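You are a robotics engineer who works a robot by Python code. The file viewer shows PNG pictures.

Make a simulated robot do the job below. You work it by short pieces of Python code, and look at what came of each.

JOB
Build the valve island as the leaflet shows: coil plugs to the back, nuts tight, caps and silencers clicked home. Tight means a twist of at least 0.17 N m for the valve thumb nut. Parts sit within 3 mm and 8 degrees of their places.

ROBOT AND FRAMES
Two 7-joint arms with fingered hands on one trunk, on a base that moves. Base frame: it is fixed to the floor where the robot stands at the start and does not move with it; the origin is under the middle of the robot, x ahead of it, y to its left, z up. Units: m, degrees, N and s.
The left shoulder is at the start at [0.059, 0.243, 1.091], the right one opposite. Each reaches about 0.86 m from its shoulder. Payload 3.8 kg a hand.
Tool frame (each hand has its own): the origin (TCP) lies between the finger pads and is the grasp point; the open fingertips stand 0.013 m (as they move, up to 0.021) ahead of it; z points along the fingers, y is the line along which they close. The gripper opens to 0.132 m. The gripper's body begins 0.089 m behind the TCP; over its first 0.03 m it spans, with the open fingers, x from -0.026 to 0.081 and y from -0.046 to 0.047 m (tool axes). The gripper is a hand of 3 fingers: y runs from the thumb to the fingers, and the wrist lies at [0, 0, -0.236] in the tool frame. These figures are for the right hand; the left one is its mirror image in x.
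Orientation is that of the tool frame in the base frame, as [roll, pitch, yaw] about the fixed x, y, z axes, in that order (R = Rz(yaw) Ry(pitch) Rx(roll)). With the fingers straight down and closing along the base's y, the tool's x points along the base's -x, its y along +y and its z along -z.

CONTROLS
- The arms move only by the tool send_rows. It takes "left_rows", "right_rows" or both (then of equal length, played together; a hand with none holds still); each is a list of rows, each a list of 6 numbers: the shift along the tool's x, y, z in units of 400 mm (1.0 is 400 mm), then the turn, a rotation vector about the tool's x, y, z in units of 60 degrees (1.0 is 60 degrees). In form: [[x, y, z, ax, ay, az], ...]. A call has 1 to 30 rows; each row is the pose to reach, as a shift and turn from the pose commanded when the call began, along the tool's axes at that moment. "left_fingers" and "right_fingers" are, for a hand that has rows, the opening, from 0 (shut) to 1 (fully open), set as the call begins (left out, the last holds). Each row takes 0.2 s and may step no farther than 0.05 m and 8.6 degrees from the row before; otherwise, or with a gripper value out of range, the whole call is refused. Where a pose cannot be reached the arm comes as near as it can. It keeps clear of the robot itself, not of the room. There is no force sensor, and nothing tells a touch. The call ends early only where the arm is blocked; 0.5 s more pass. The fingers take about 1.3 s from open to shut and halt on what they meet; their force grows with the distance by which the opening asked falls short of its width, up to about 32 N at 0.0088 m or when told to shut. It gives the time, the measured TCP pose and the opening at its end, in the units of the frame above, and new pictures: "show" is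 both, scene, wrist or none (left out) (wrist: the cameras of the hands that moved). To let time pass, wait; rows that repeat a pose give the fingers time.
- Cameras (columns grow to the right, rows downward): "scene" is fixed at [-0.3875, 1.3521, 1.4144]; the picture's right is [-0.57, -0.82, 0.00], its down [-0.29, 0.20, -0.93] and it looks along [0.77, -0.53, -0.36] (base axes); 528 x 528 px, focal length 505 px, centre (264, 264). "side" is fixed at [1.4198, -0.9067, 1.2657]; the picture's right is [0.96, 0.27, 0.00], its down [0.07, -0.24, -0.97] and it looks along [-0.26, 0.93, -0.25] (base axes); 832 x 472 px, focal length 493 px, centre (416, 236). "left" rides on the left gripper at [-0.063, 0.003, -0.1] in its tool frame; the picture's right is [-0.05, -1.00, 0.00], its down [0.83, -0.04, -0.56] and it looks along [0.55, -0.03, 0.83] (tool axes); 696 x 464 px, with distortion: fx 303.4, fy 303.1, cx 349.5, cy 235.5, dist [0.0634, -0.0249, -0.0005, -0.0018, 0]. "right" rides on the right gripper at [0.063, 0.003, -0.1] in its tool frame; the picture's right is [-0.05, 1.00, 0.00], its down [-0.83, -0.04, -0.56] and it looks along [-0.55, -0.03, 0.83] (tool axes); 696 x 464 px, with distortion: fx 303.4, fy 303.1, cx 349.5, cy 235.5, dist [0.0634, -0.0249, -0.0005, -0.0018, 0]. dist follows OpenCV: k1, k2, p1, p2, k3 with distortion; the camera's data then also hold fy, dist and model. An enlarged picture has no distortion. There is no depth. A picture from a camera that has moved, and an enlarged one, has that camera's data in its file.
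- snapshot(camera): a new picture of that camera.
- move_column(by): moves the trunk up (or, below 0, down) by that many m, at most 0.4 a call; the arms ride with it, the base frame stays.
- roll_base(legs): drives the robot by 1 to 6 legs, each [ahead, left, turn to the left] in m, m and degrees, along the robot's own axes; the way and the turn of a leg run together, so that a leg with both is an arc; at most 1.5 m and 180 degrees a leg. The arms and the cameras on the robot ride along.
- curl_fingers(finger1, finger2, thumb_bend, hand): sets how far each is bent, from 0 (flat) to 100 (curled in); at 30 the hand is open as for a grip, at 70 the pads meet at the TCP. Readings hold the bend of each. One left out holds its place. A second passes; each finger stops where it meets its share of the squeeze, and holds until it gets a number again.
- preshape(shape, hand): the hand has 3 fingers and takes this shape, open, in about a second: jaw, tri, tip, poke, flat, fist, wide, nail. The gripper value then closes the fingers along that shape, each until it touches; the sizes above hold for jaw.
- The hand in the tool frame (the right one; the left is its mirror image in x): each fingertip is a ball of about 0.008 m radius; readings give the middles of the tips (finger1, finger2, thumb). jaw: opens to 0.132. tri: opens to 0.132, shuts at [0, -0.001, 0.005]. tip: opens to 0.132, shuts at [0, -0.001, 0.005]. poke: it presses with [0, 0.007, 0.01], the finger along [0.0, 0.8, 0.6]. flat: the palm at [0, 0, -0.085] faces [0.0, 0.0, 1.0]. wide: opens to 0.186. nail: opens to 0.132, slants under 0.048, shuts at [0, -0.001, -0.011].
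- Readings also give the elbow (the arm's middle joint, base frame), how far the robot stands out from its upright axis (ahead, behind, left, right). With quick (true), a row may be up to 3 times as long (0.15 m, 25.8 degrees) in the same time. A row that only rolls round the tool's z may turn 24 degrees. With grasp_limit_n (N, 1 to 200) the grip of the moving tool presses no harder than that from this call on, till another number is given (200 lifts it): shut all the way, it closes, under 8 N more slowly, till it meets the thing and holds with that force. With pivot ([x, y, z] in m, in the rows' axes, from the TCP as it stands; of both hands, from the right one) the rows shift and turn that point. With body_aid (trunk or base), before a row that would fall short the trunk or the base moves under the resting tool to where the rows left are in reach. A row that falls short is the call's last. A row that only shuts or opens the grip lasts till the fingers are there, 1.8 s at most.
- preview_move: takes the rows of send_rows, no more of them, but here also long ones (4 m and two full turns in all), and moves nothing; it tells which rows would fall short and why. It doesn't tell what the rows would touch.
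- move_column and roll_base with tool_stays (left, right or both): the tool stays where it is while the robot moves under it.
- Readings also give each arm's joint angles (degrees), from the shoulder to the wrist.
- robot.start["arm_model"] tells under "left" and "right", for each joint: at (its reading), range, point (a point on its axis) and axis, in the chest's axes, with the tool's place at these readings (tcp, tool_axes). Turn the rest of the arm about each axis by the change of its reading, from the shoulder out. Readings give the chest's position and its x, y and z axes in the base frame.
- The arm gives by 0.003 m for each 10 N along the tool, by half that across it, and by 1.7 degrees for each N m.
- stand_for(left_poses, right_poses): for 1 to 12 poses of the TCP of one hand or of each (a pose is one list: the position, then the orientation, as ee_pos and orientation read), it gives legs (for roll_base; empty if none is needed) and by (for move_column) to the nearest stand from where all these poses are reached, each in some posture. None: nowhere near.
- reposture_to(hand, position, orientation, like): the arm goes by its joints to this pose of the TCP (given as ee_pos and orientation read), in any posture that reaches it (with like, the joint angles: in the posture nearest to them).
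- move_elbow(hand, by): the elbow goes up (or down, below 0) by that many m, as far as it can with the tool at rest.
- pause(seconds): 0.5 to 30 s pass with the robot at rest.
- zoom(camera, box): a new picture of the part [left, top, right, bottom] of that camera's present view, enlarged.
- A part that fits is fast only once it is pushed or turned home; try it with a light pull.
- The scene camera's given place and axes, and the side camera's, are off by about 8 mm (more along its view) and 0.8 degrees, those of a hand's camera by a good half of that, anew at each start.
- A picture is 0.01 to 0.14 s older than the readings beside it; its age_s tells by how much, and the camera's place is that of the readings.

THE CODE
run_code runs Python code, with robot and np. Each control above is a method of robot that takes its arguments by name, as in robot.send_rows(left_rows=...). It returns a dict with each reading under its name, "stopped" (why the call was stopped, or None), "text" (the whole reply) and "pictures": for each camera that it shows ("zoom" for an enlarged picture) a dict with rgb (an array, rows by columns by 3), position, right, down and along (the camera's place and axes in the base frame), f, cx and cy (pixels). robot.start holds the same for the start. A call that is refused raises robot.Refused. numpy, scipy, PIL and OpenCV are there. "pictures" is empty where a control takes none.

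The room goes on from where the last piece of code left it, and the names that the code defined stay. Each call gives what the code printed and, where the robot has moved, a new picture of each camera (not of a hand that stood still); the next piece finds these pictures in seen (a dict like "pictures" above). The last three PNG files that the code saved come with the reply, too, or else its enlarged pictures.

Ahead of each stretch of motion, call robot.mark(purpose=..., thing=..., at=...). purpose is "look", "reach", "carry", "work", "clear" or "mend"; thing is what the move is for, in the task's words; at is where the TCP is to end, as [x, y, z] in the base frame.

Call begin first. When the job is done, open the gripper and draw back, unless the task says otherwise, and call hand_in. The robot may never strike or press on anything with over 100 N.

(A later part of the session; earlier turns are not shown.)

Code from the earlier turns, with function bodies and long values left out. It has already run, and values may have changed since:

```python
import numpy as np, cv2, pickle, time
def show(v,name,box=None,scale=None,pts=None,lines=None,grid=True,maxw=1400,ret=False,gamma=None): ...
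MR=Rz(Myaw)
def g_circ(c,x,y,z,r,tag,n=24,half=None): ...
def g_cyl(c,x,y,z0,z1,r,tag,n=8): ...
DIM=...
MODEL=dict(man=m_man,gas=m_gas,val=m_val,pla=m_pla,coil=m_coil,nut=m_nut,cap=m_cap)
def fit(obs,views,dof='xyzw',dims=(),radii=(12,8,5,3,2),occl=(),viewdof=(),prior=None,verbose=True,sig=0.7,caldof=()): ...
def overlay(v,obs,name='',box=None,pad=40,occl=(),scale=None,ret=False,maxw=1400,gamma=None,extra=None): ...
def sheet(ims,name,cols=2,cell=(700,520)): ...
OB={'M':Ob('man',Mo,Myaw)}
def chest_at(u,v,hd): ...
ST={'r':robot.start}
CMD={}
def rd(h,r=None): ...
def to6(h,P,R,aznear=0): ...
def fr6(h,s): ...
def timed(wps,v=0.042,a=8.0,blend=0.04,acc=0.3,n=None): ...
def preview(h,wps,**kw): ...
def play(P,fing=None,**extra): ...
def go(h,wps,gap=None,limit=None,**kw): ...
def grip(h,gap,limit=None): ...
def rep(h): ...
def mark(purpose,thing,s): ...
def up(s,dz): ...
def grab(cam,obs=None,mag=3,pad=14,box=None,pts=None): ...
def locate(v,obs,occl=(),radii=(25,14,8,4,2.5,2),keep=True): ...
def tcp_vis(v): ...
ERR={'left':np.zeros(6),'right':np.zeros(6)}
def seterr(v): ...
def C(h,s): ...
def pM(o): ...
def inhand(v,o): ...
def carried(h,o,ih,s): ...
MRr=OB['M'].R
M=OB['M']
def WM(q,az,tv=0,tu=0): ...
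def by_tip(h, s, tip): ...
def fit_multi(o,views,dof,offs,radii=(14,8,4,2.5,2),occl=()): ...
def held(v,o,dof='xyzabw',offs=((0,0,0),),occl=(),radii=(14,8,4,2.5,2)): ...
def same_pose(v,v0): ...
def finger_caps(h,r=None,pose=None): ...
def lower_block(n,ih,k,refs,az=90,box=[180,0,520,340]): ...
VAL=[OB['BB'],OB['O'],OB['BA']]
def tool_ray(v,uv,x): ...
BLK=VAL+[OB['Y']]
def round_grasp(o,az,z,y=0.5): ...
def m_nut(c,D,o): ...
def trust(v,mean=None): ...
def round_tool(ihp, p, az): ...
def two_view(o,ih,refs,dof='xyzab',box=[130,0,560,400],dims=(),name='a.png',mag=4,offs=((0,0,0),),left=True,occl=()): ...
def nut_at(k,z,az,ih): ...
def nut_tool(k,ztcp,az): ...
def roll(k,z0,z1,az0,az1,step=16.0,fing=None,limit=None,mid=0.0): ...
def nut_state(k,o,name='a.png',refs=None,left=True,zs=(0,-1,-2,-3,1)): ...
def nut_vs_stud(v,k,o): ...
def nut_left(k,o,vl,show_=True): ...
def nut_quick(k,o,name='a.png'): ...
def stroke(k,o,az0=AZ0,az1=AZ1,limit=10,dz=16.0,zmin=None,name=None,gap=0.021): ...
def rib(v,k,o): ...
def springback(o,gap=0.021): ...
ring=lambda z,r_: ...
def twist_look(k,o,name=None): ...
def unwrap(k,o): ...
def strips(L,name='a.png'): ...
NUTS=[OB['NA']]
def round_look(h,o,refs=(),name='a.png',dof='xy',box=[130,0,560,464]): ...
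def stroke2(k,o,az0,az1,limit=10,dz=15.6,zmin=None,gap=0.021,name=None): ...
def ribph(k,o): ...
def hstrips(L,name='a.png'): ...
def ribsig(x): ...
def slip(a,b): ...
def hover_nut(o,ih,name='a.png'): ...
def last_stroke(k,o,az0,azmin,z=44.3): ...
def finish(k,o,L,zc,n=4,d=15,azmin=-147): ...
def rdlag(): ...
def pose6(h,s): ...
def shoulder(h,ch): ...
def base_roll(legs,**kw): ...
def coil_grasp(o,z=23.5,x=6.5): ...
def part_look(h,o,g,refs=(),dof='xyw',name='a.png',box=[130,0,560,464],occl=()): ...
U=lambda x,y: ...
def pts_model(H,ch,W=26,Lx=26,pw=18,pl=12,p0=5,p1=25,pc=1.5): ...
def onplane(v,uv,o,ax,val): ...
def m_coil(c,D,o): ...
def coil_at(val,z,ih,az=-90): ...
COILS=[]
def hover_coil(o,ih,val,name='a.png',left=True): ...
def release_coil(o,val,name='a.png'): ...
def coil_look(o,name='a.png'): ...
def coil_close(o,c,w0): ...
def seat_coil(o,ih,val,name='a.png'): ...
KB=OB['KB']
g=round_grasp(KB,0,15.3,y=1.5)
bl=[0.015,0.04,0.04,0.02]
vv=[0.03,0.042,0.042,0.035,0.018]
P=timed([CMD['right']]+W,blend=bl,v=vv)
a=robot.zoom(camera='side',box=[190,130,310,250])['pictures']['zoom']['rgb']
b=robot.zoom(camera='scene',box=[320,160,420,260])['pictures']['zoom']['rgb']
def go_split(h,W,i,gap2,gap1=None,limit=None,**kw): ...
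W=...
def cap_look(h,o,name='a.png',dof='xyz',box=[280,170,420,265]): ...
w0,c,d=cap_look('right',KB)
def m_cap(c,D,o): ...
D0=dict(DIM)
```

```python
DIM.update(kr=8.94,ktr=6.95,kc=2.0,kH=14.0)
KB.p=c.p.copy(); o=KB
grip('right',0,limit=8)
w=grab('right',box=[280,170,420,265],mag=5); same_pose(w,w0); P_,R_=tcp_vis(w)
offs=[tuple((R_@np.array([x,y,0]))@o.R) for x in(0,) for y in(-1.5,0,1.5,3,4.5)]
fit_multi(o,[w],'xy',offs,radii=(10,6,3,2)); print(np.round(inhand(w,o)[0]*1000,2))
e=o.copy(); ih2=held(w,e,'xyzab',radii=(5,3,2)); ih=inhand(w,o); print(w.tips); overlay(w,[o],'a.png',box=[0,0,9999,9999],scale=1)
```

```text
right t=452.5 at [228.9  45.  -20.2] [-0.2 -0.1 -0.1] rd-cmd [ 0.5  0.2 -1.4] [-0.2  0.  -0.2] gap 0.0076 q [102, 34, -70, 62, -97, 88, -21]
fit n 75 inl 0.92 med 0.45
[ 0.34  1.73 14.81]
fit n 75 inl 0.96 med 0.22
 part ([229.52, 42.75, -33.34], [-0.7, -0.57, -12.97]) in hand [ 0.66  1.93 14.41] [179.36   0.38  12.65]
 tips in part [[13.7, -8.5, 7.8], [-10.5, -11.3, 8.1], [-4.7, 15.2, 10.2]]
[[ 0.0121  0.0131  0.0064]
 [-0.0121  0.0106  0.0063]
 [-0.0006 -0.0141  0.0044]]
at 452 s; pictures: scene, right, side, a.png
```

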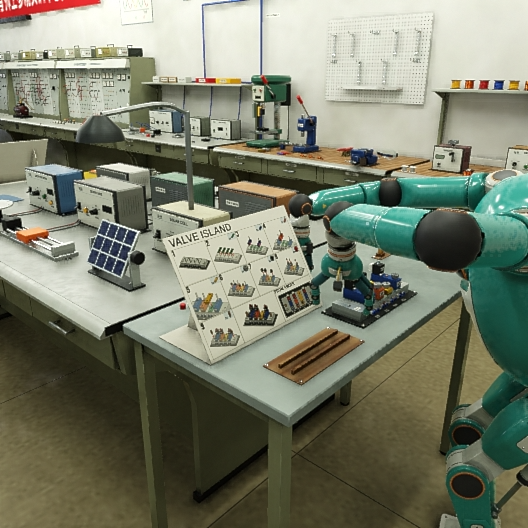

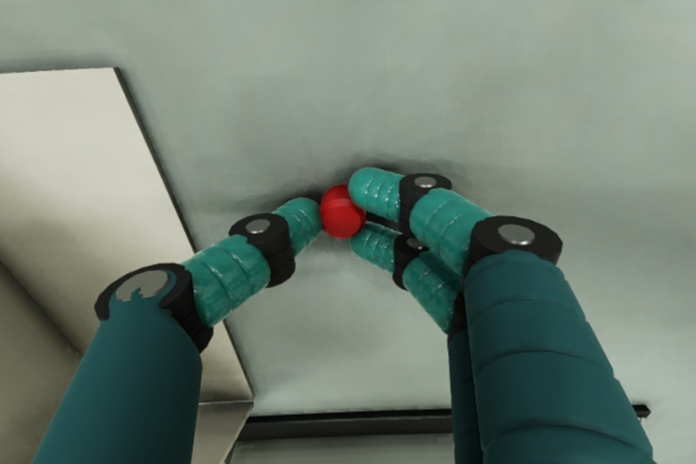

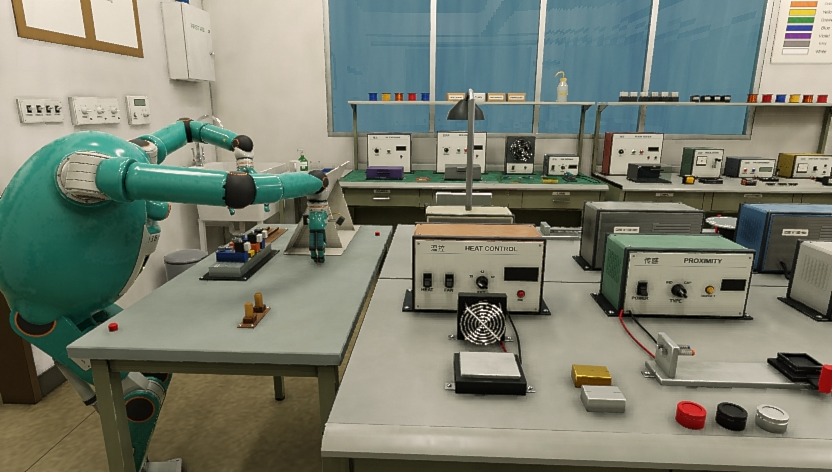

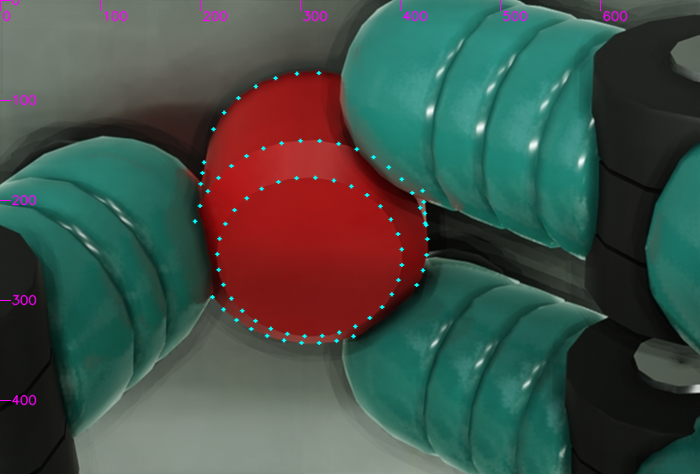

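```python
ih=(np.array([0.55,1.85,14.55])/1000,ih[1])
def stem_xy(val): return M.l(val.w([27.96,0,0]))[:2]
def round_at(h,ih,xy,z,az,t=(0,0)): return C(h,by_tip(h,np.r_[M.w([xy[0],xy[1],z]),az,t[0],t[1]],ih[0]*1000))
CAPS=[]
def hover_round(o,ih,val,h='right',name='a.png',other=True,extra=()):
    ho='left' if h=='right' else 'right'
    carried(h,o,ih,CMD[h]+ERR[h]); refs=BLK+NUTS+COILS+CAPS+list(extra)
    v=grab(h,box=[130,0,560,464],mag=4); trust(v); locate(v,[M]+refs,occl=[o],radii=(14,8,4,2.5,2)); s=seterr(v); carried(h,o,ih,s)
    fit([o],[v],'xyzab',radii=(10,6,3,2)); print(' own cam',pM(o)); ims=[]; views=[v]
    if other:
        vl=grab(ho,[M,o],mag=6,pad=10); vl.caps=finger_caps(ho)+finger_caps(h,pose=tcp_vis(v)); locate(vl,[M]+refs,occl=[o],radii=(14,8,5,3,2),keep=False); ST['vl']=vl
        c=o.copy(); fit([c],[v,vl],'xyzab',radii=(5,3,2),occl=refs); print(' both',pM(c)); views.append(vl); o.p,o.R=c.p,c.R
        ims.append(overlay(vl,[o]+([val] if val else [M]),ret=True,box=np.r_[vl.proj(o.p)-200,vl.proj(o.p)+200],maxw=640,occl=refs,gamma=0.8)[::-1,::-1])
    ih=inhand(v,o); print(' in hand',np.round(ih[0]*1000,2),'tips',v.tips.tolist())
    if val: print(' vs stem',np.round(val.l(o.p)-[27.96,0,66],2))
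    ims.append(overlay(v,[o]+([val] if val else [M]),ret=True,box=np.r_[v.proj(o.p)-250,v.proj(o.p)+250],maxw=640,occl=refs,gamma=0.8)); sheet(ims,name,cell=(640,640)); return v,ih
ERR['right']=np.r_[MR@np.array([0.4,-0.2,0.9])/1000,0.05,0.15,-0.15]
val=VAL[1]; tg=round_at('right',ih,stem_xy(val),73,-80); print(M.l(tg[:3]),tg[3:])
W=[up(CMD['right'],0.04),WM([185,32,80],-6),WM([100,26,108],-42),up(tg,0.02)+np.r_[0,0,0,3,0,0],tg]; bl=[0.02,0.04,0.04,0.016]; vv=[0.025,0.042,0.042,0.042,0.012]
P=timed([CMD['right']]+W,blend=bl,v=vv); print(np.round(np.c_[[M.l(p[:3]) for p in P],P[:,3]],0))
r=preview('right',W,blend=bl)
if 'every row' in r['text']:
    mark('carry','cap',tg); go('right',W,blend=bl,v=vv)
    v,ih=hover_round(o,ih,val)
```

```text
[29.0266 24.5474 86.65  ] [-80.05  -0.15   0.15]
[[228.  45. -13.   0.]
 [228.  45.   5.  -0.]
 [222.  43.  29.  -1.]
 [202.  37.  56.  -4.]
 [176.  32.  79. -11.]
 [155.  30.  90. -19.]
 [137.  29.  96. -26.]
 [119.  27. 101. -34.]
 [101.  27. 105. -42.]
 [ 85.  26. 107. -50.]
 [ 69.  25. 107. -58.]
 [ 53.  25. 107. -65.]
 [ 39.  25. 106. -72.]
 [ 31.  25. 102. -77.]
 [ 29.  25.  93. -79.]
 [ 29.  25.  87. -80.]]
right 15 every row is in reach
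right fingertips at the last pose, as now bent (base frame): [[0.535, 0.367, 0.916], [0.527, 0.39, 0.916], [0.555, 0.388, 0.918]]
right t=456.1 at [28.4 24.4 87. ] [-80.1  -0.1   0.1] rd-cmd [-0.6 -0.   0. ] [-0.1  0.  -0.1] gap 0.0084 q [108, 44, -65, 110, -86, 97, 100]
fit n 518 inl 0.84 med 0.51 {}
 view shift (M, mm) [ 0.89 -1.11  0.61] rot [0.11 0.01 0.06] sd [0.07 0.06 0.04]
 tcp(vis) [29.08 24.77 88.88] [-80.05  -0.03  -0.03] err [0.1  0.3  1.89] [ 0.    0.12 -0.18]
fit n 65 inl 0.95 med 0.20 {}
 own cam ([27.35, 23.82, 74.98], [-0.87, 0.47, -92.77])
fit n 1102 inl 0.90 med 0.39 {}
 view shift (M, mm) [-0.53 -0.93  1.55] rot [ 0.01 -0.23  0.05] sd [0.07 0.05 0.07]
fit n 97 inl 0.93 med 0.25 {}
 both ([27.36, 23.97, 74.7], [-0.79, 0.45, -92.77])
 in hand [ 0.55  1.9  13.84] tips [[0.0118, 0.012, 0.0053], [-0.0114, 0.0097, 0.0052], [0.0001, -0.013, 0.0037]]
 vs stem [-0.34  0.48  5.9 ]
at 456 s; pictures: scene, right, side, a.png
```

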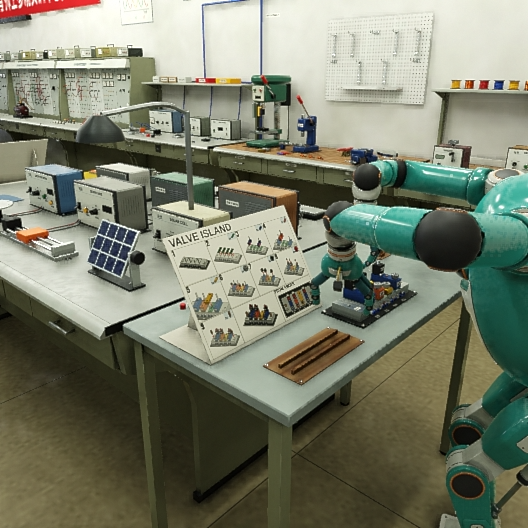

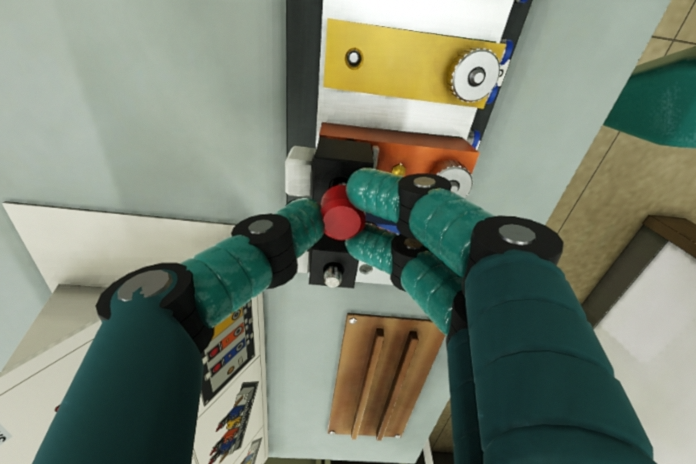

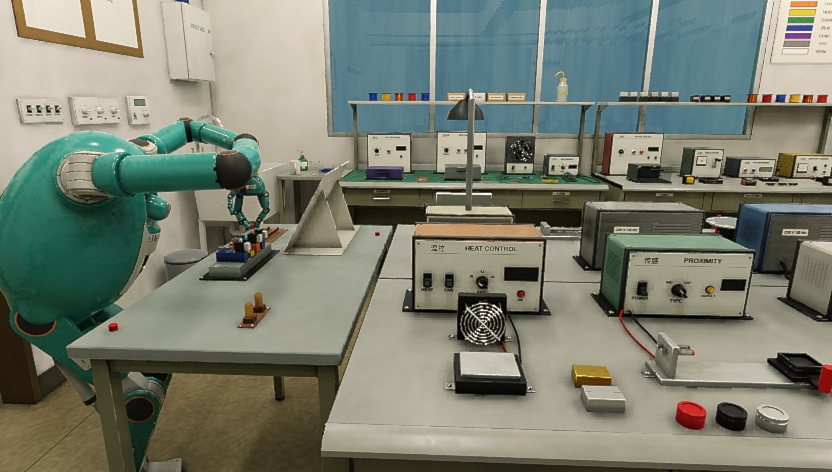

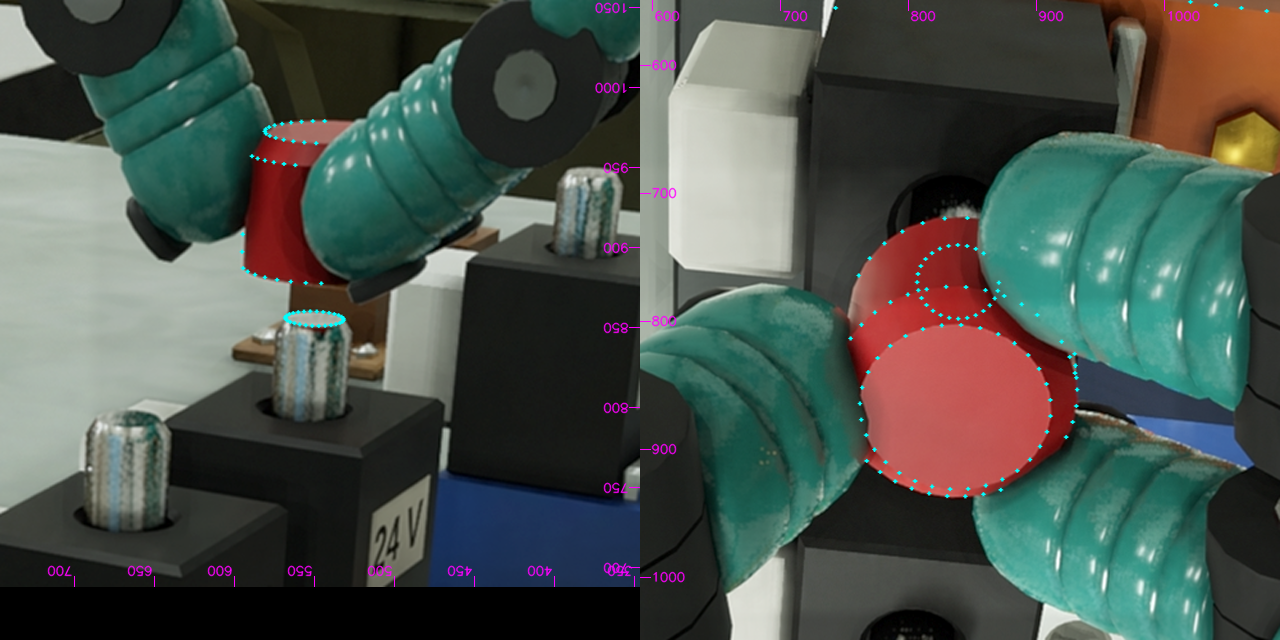

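```python
def round_state(o,ih,val,h='right',name='a.png',z0=None,other=True,xy=None,zs=(0,1,2,3,4.5,-1)):
    ho='left' if h=='right' else 'right'; refs=BLK+NUTS+COILS+CAPS
    v=grab(h,box=[130,0,560,464],mag=4); trust(v); locate(v,[M]+refs,occl=[o],radii=(14,8,4,2.5,2),keep=False)
    s=to6(h,*tcp_vis(v),CMD[h][3]); e=(s-CMD[h]); print(' tcp',np.round(M.l(s[:3]),2),'err',np.round(e[:3]@MR*1000,2),np.round(e[3:],2),'rd-cmd',np.round((rd(h)[0]-CMD[h][:3])@MR*1000,1))
    xy=stem_xy(val) if xy is None else xy; o.p=M.w([xy[0],xy[1],z0]); o.R=MRr.copy(); views=[v]; ims=[]
    if other:
        vl=grab(ho,pts=[o.w([0,0,-12]),o.w([0,0,25])],mag=6,pad=30); same_pose(vl,ST['vl']); vl.caps=finger_caps(ho)+finger_caps(h,pose=tcp_vis(v)); views.append(vl)
    fit_multi(o,views,'xyz',[(0,0,z) for z in zs],radii=(6,4,3,2),occl=refs); c=o.copy(); fit([c],views,'xyzab',radii=(4,3,2),occl=refs,verbose=False)
    print(' part',pM(o)[0],'free',pM(c),'in hand',np.round(inhand(v,o)[0]*1000,2),'tips',v.tips.tolist())
    if other: ims.append(overlay(vl,[o],ret=True,box=np.r_[vl.proj(o.p)-170,vl.proj(o.p)+170],maxw=640,occl=refs,gamma=0.7)[::-1,::-1])
    ims.append(overlay(v,[o],ret=True,box=np.r_[v.proj(o.p)-250,v.proj(o.p)+250],maxw=640,occl=refs,gamma=0.7)); sheet(ims,name,cell=(640,640)); return v,e
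xy=stem_xy(val); ERR['right'][2]-=0.0005
a=round_at('right',ih,xy,70.3,-80); b=round_at('right',ih,xy,58.0,-80)
mark('carry','cap',b); go('right',[a,b],v=[0.003,0.004],blend=0.0008)
v,e=round_state(o,ih,val,z0=58.8)
```

```text
right t=457.9 at [29.8 23.7 71.9] [-80.   -0.1   0.1] rd-cmd [ 0.5 -0.3  1.1] [-0.  -0.  -0.1] gap 0.0084 q [106, 44, -66, 111, -88, 96, 100]
fit n 493 inl 0.80 med 0.54 {}
 view shift (M, mm) [ 0.56 -0.24 -0.39] rot [0.05 0.05 0.14] sd [0.07 0.06 0.04]
 tcp [29.66 23.95 73.01] err [ 0.29 -0.11  2.55] [ 0.08  0.14 -0.2 ] rd-cmd [ 0.5 -0.3  1.1]
fit n 96 inl 0.75 med 0.56
 part [27.92, 23.2, 59.89] free ([27.77, 23.46, 59.81], [1.3, 0.88, 0.01]) in hand [ 0.44  1.85 13.12] tips [[0.0118, 0.012, 0.0053], [-0.0114, 0.0097, 0.0052], [0.0001, -0.013, 0.0037]]
at 458 s; pictures: scene, right, side, a.png
```

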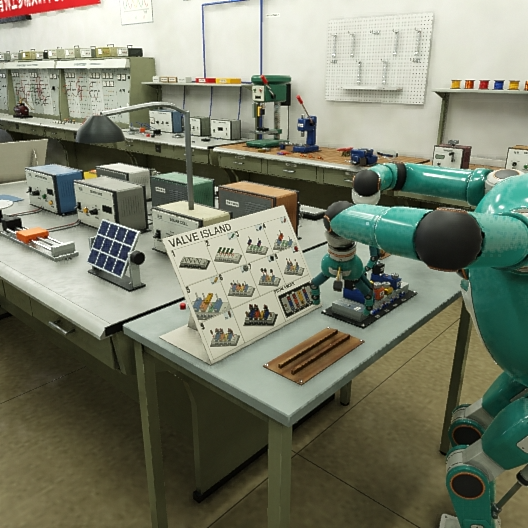

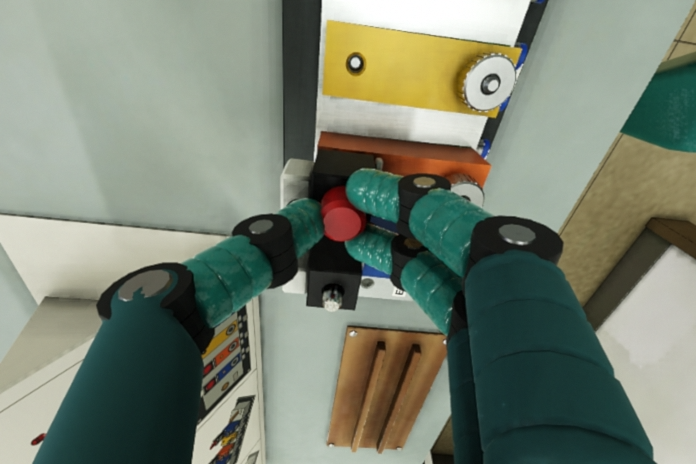

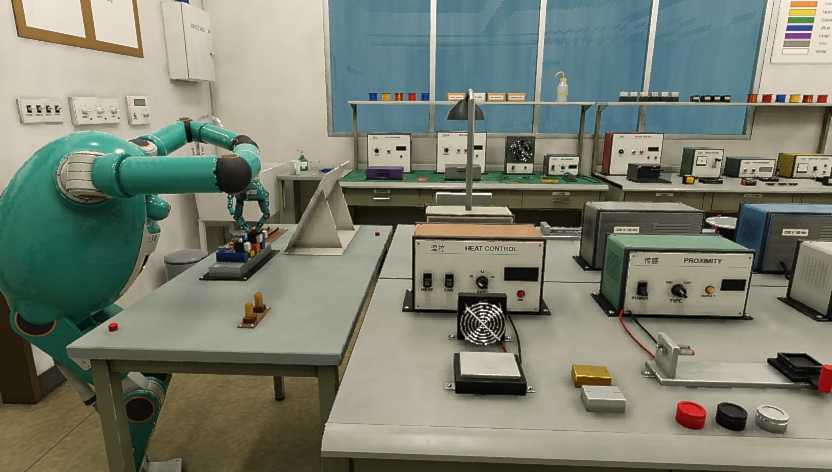

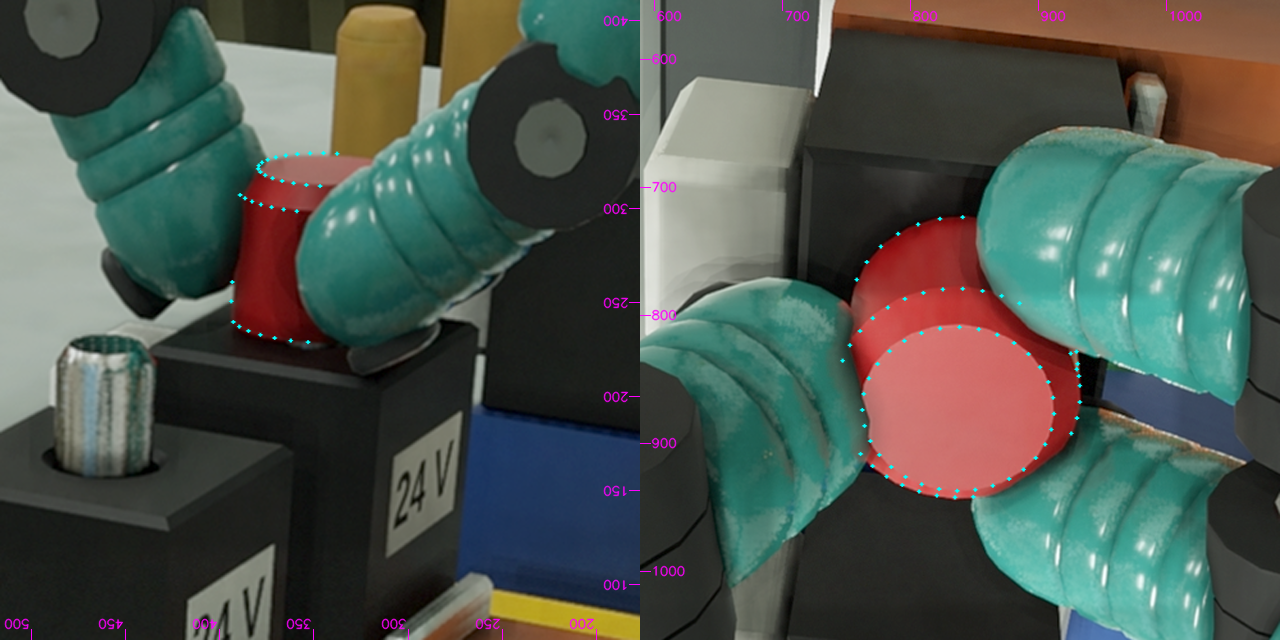

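```python
ERR['right']=np.r_[MR@np.array([0.3,0.0,1.5])/1000,0.05,0.13,-0.18]
ihs=(np.array([0.45,1.85,17.1])/1000,ih[1])
s1=round_at('right',ihs,xy,59.7,-80); mark('work','cap',s1)
c0=CMD['right'].copy()
play({'right':np.vstack([c0,timed([c0,s1],v=0.004)])},{'right':0.0145/0.132}); rep('right')
v,e=round_state(o,ihs,val,z0=58.8,name='b.png')
```

```text
right t=459.7 at [29.1 22.8 75.1] [-80.1  -0.    0.1] rd-cmd [-0.  -1.4 -0.5] [-0.1  0.1 -0.1] gap 0.0135 q [107, 44, -66, 111, -87, 96, 100]
fit n 536 inl 0.82 med 0.54 {}
 view shift (M, mm) [-0.33  0.67 -2.06] rot [0.12 0.1  0.08] sd [0.08 0.05 0.03]
 tcp [29.69 23.8  75.99] err [ 0.55 -0.45  0.69] [ 0.12  0.03 -0.21] rd-cmd [-0.  -1.4 -0.5]
fit n 130 inl 0.90 med 0.35
 part [27.83, 23.44, 59.24] free ([27.88, 23.52, 59.21], [0.25, -0.27, -0.0]) in hand [-0.    1.89 16.75] tips [[0.0125, 0.014, 0.005], [-0.0125, 0.0136, 0.0054], [0.0, -0.016, 0.0038]]
at 460 s; pictures: scene, right, side, b.png
```

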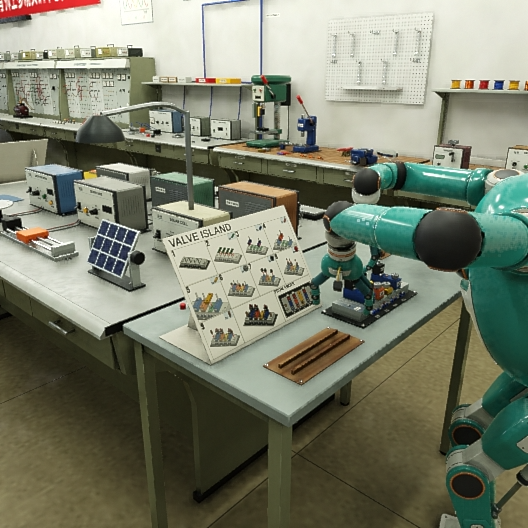

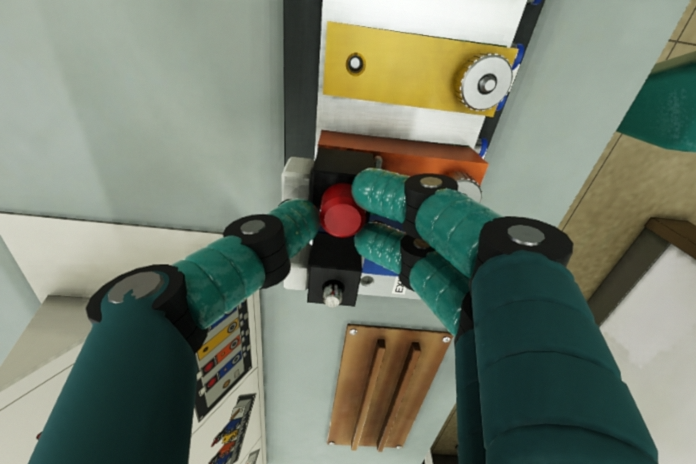

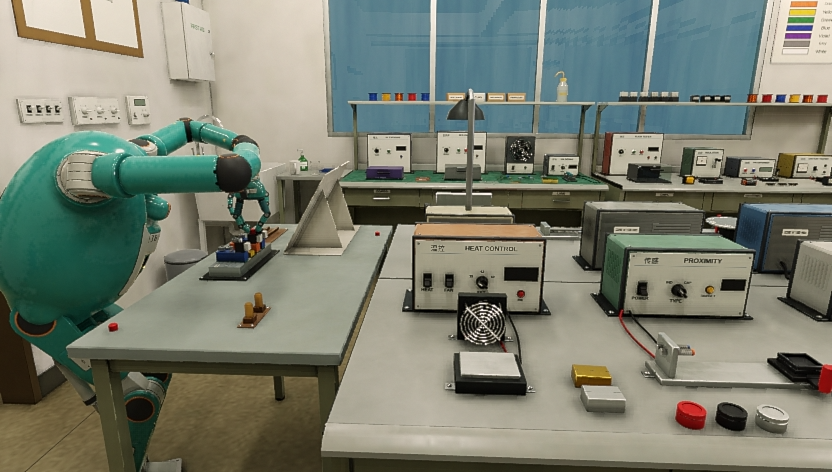

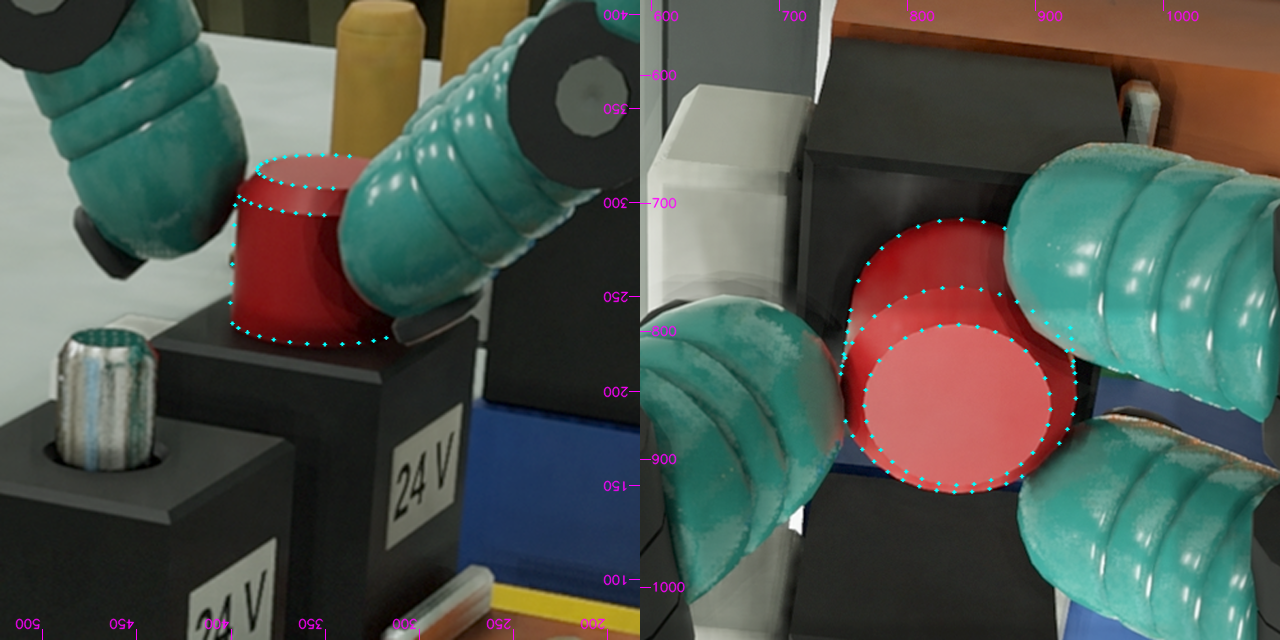

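```python
s1=CMD['right'].copy(); s2=up(s1,-0.007); mark('work','cap',s2)
play({'right':np.vstack([s1,s1,s1,timed([s1,s2],v=0.002),s2])},{'right':0},grasp_limit_n=24); rep('right')
v,e=round_state(o,ihs,val,z0=58.8,name='a.png',zs=(0,0.6,-0.6))
```

```text
right t=462.4 at [30.2 23.9 75.1] [-80.1  -0.   -0.2] rd-cmd [ 1.1 -0.2  6.5] [-0.1  0.1 -0.4] gap 0.009 q [107, 44, -66, 111, -88, 96, 100]
fit n 512 inl 0.81 med 0.50 {}
 view shift (M, mm) [ 1.05 -0.44  0.11] rot [0.11 0.   0.07] sd [0.07 0.06 0.04]
 tcp [30.13 23.99 75.06] err [ 0.99 -0.25  6.76] [ 0.08  0.29 -0.42] rd-cmd [ 1.1 -0.2  6.5]
fit n 86 inl 0.83 med 0.44
 part [27.83, 23.64, 58.96] free ([27.9, 23.8, 58.89], [0.6, -0.5, -0.0]) in hand [-0.03  2.41 16.09] tips [[0.0119, 0.0109, 0.0039], [-0.0123, 0.0105, 0.0047], [-0.0002, -0.013, 0.0043]]
at 462 s; pictures: scene, right, side, a.png
```

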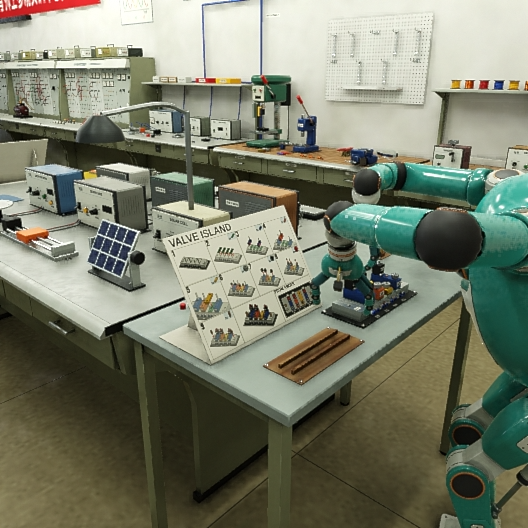

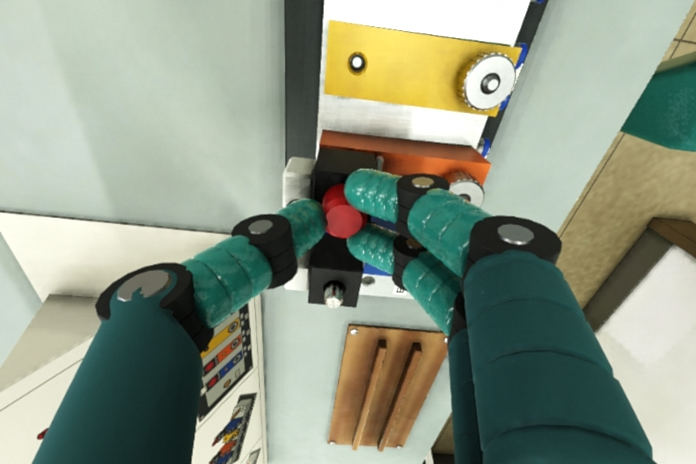

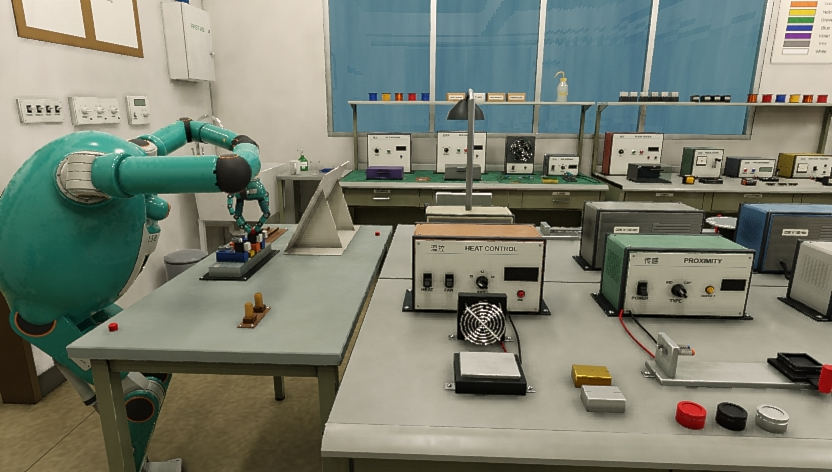

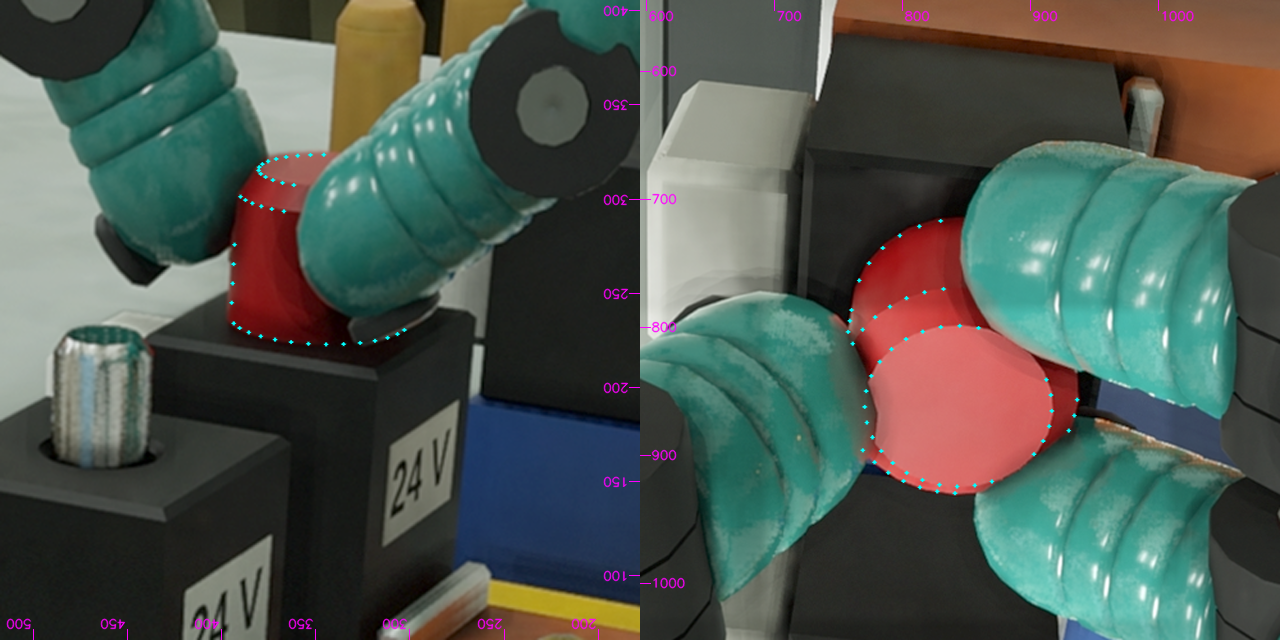

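```python
s3=up(CMD['right'],0.0085); mark('work','cap',s3)
go('right',[s3],v=0.003)
v,e=round_state(o,ihs,val,z0=58.9,name='a.png',zs=(0,1,2,-0.6))
```

```text
right t=464.3 at [29.8 23.7 77.2] [-80.   -0.1  -0.1] rd-cmd [ 0.7 -0.5  0.1] [ 0.   0.1 -0.3] gap 0.0084 q [107, 44, -66, 111, -87, 96, 100]
fit n 520 inl 0.81 med 0.57 {}
 view shift (M, mm) [ 0.92 -0.65 -0.51] rot [0.02 0.06 0.17] sd [0.08 0.06 0.04]
 tcp [29.78 23.39 78.47] err [ 0.64 -0.85  1.67] [ 0.16  0.16 -0.27] rd-cmd [ 0.7 -0.5  0.1]
fit n 56 inl 0.88 med 0.40
 part [27.85, 23.51, 59.11] free ([27.94, 23.83, 58.9], [1.04, -0.7, -0.01]) in hand [-0.46  1.91 19.36] tips [[0.0117, 0.0093, 0.0047], [-0.0123, 0.0101, 0.0054], [-0.0005, -0.0118, 0.0031]]
at 464 s; pictures: scene, right, side, a.png
```

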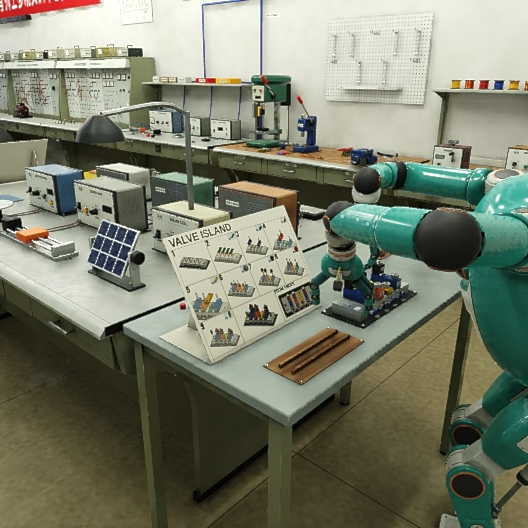

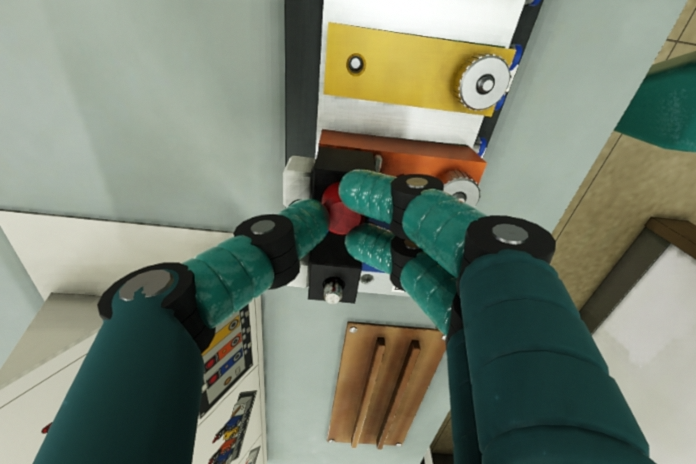

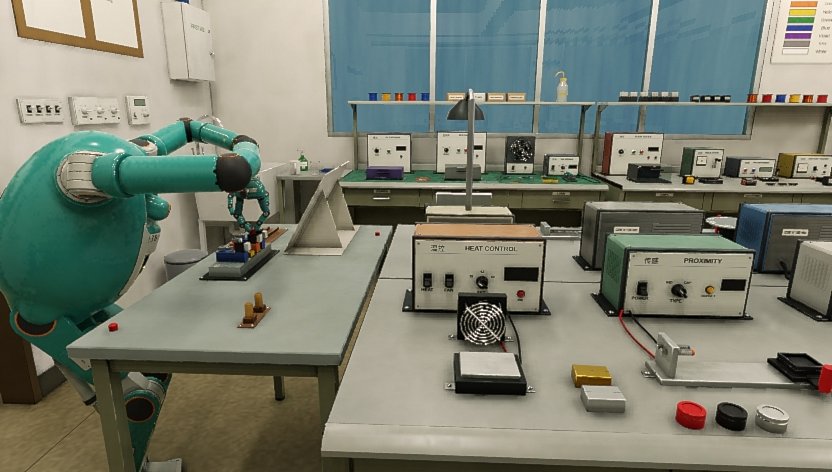

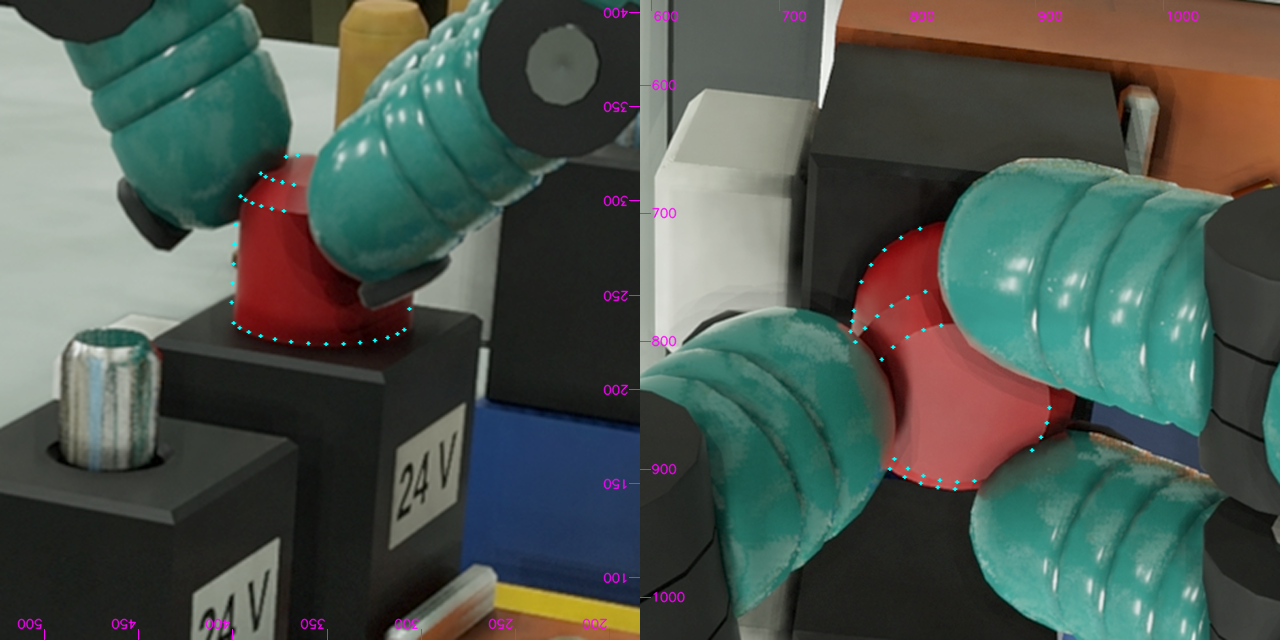

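```python
ERR['right']=np.r_[MR@np.array([0.6,-0.55,0.8])/1000,0.1,0.13,-0.25]
ihl=(np.array([0.2,1.9,15.0])/1000,ih[1])
s1=round_at('right',ihl,xy,59.0,-80); c0=CMD['right'].copy(); mark('work','cap',s1)
play({'right':np.vstack([c0,timed([c0,s1],v=0.004)])},{'right':0.0145/0.132}); rep('right')
s2=up(s1,0.0022)
play({'right':np.vstack([s1,s1,s1,timed([s1,s2],v=0.0015)])},{'right':0},grasp_limit_n=10); rep('right')
v,e=round_state(o,ihs,val,z0=58.9,name='a.png',zs=(0,1,2,-0.6))
```

```text
right t=465.9 at [29.1 23.  74.4] [-80.2  -0.2  -0.1] rd-cmd [ 0.2 -1.4  0.9] [-0.1 -0.1 -0.3] gap 0.0143 q [106, 44, -66, 111, -88, 96, 100]
right t=468.0 at [29.2 24.2 73.6] [-80.2  -0.2  -0.1] rd-cmd [ 0.3 -0.3 -2.1] [-0.1 -0.1 -0.3] gap 0.0086 q [107, 44, -66, 111, -88, 96, 100]
fit n 528 inl 0.83 med 0.54 {}
 view shift (M, mm) [-0.05  0.11 -1.98] rot [0.   0.07 0.18] sd [0.07 0.05 0.03]
 tcp [29.44 24.22 74.8 ] err [ 0.51 -0.34 -0.6 ] [ 0.19  0.04 -0.27] rd-cmd [ 0.3 -0.3 -2.1]
fit n 104 inl 0.88 med 0.35
 part [27.81, 23.44, 59.24] free ([27.89, 23.55, 59.2], [0.39, -0.39, -0.0]) in hand [ 0.46  1.73 15.57] tips [[0.0117, 0.0119, 0.0052], [-0.0127, 0.0112, 0.0048], [0.0003, -0.0142, 0.0042]]
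at 468 s; pictures: scene, right, side, a.png
```

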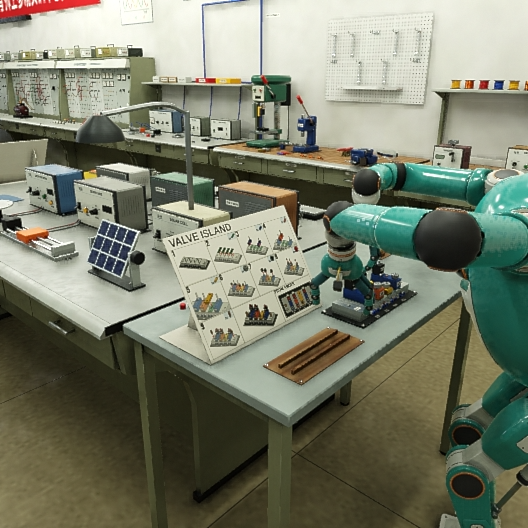

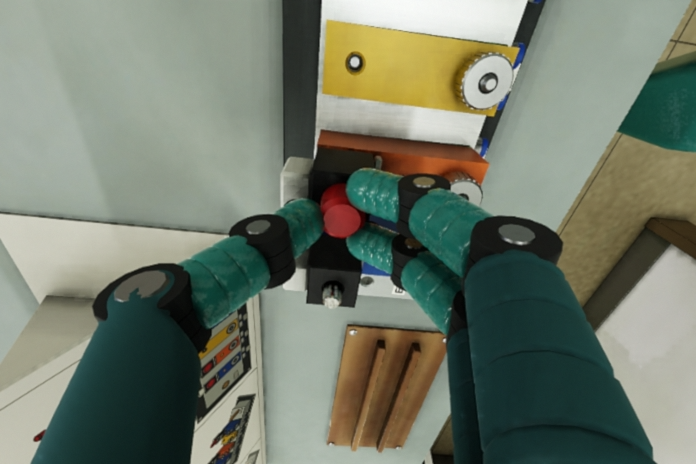

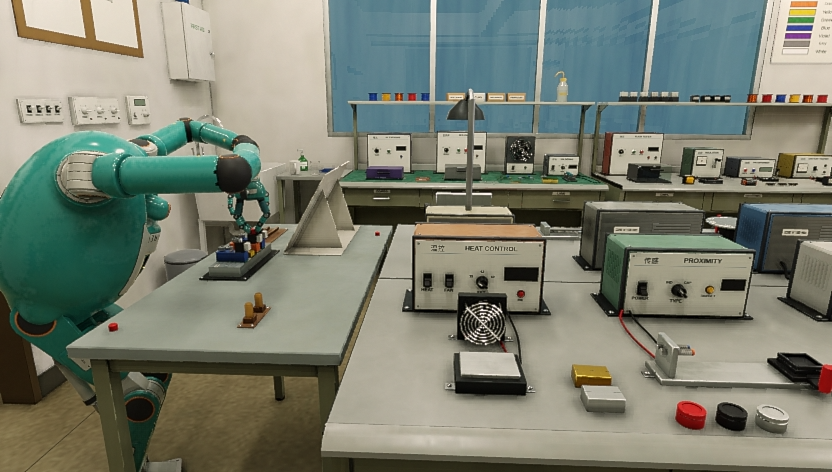

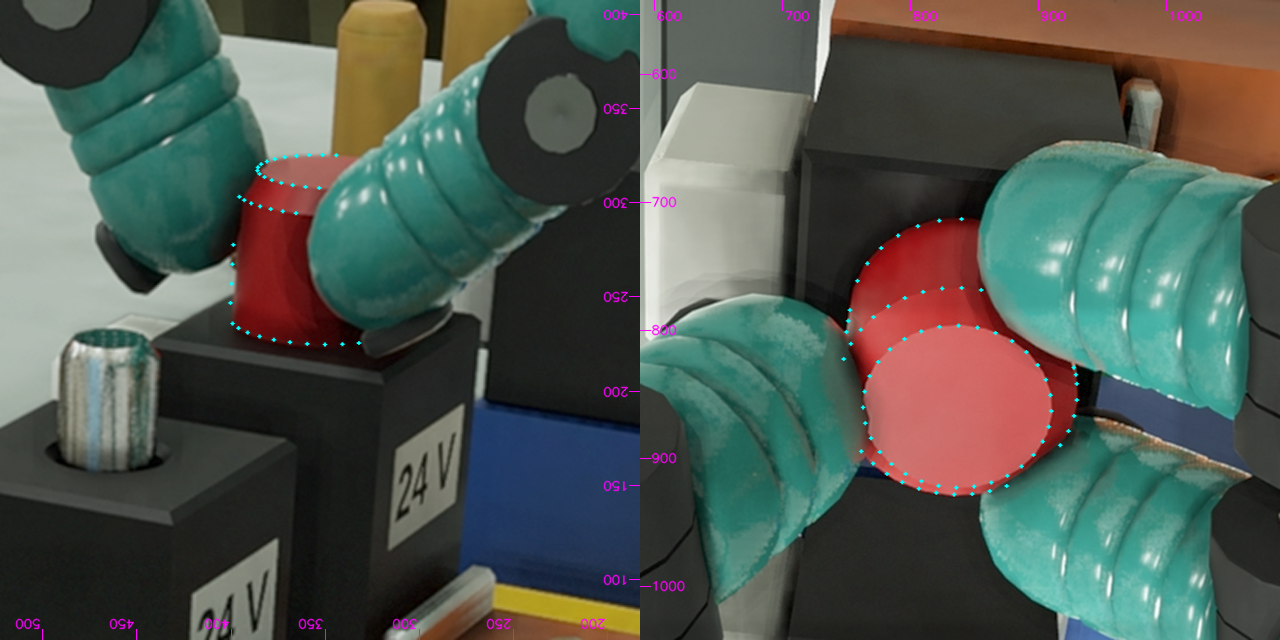

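```python
mark('clear','cap',CMD['right']); grip('right',0.028)
o.p=M.w([27.83,23.46,59.22]); o.R=MRr.copy(); CAPS.append(o); val.o['cap']=True; COILS[1].o['cap']=True
print(robot.start['stands out'],ST['r']['stands out'])
vs=grab('scene',box=[0,180,528,528],mag=2.5)
def sc(uv,z): return np.round(M.l(vs.onz(np.array(uv,float),z)))
print(show(vs,'a.png',maxw=1320))
for st in [(-0.43,-0.05,20),(-0.445,-0.03,18),(-0.45,-0.04,12),(-0.43,0.0,15),(-0.46,-0.03,22)]:
    ch=chest_at(*st); out=[]
    for h,n,s in [('left','stem1',WM([28,72,80],150)),('right','KA',WM([-101,-471,-18],-90)),('right','stem4',WM([28,-72,80],-80)),('right','EXr',WM([0,-118,30],-90)),('right','EXl',WM([0,118,30],90)),('right','SA',WM([180,-419,10],0)),('right','SB',WM([180,-359,10],0))]:
        P,R=fr6(h,s); out.append('%s %.3f'%(n,np.linalg.norm(P-R[:,2]*0.236-shoulder(h,ch))))
    print(st,np.round(M.l(shoulder('right',ch))),np.round(M.l(shoulder('left',ch))),out)
for st in [(-0.24,0.78,-60),(-0.25,0.80,-65),(-0.27,0.76,-60),(-0.22,0.82,-60),(-0.30,0.72,-60)]:
    ch=chest_at(*st); P,R=fr6('left',WM([368,382,-18],90)); print(st,np.round(M.l(shoulder('left',ch))),np.linalg.norm(P-R[:,2]*0.236-shoulder('left',ch)))
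```

```text
right t=469.2 at [29.4 24.8 75.3] [-80.2  -0.2  -0.1] rd-cmd [ 0.5  0.3 -0.4] [-0.1 -0.1 -0.3] gap 0.0268 q [107, 44, -66, 111, -87, 96, 100]
[0.502, 0.28, 0.56, 0.3] [0.487, 0.28, 0.604, 0.381]
(0, 0, 1.0007581501137226)
(-0.43, -0.05, 20) [-277. -242.  280.] [-458.  198.  256.] ['stem1 0.505', 'KA 0.295', 'stem4 0.351', 'EXr 0.303', 'EXl 0.454', 'SA 0.491', 'SB 0.473']
(-0.445, -0.03, 18) [-298. -227.  280.] [-464.  219.  256.] ['stem1 0.517', 'KA 0.320', 'stem4 0.363', 'EXr 0.318', 'EXl 0.457', 'SA 0.516', 'SB 0.497']
(-0.45, -0.04, 12) [-325. -252.  280.] [-443.  210.  256.] ['stem1 0.494', 'KA 0.320', 'stem4 0.398', 'EXr 0.352', 'EXl 0.492', 'SA 0.533', 'SB 0.517']
(-0.43, 0.0, 15) [-294. -205.  280.] [-436.  250.  256.] ['stem1 0.500', 'KA 0.335', 'stem4 0.350', 'EXr 0.307', 'EXl 0.437', 'SA 0.521', 'SB 0.500']
(-0.46, -0.03, 22) [-300. -217.  280.] [-496.  217.  256.] ['stem1 0.547', 'KA 0.329', 'stem4 0.360', 'EXr 0.316', 'EXl 0.450', 'SA 0.522', 'SB 0.502']
(-0.24, 0.78, -60) [ -0. 851. 256.] 0.5971028228999818
(-0.25, 0.8, -65) [ -5. 849. 256.] 0.5992104962929419
(-0.27, 0.76, -60) [-30. 831. 256.] 0.6010211434648938
(-0.22, 0.82, -60) [ 20. 891. 256.] 0.6174437205949099
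(-0.3, 0.72, -60) [-60. 791. 256.] 0.593123095604943
at 469 s; pictures: scene, right, side, a.png
```

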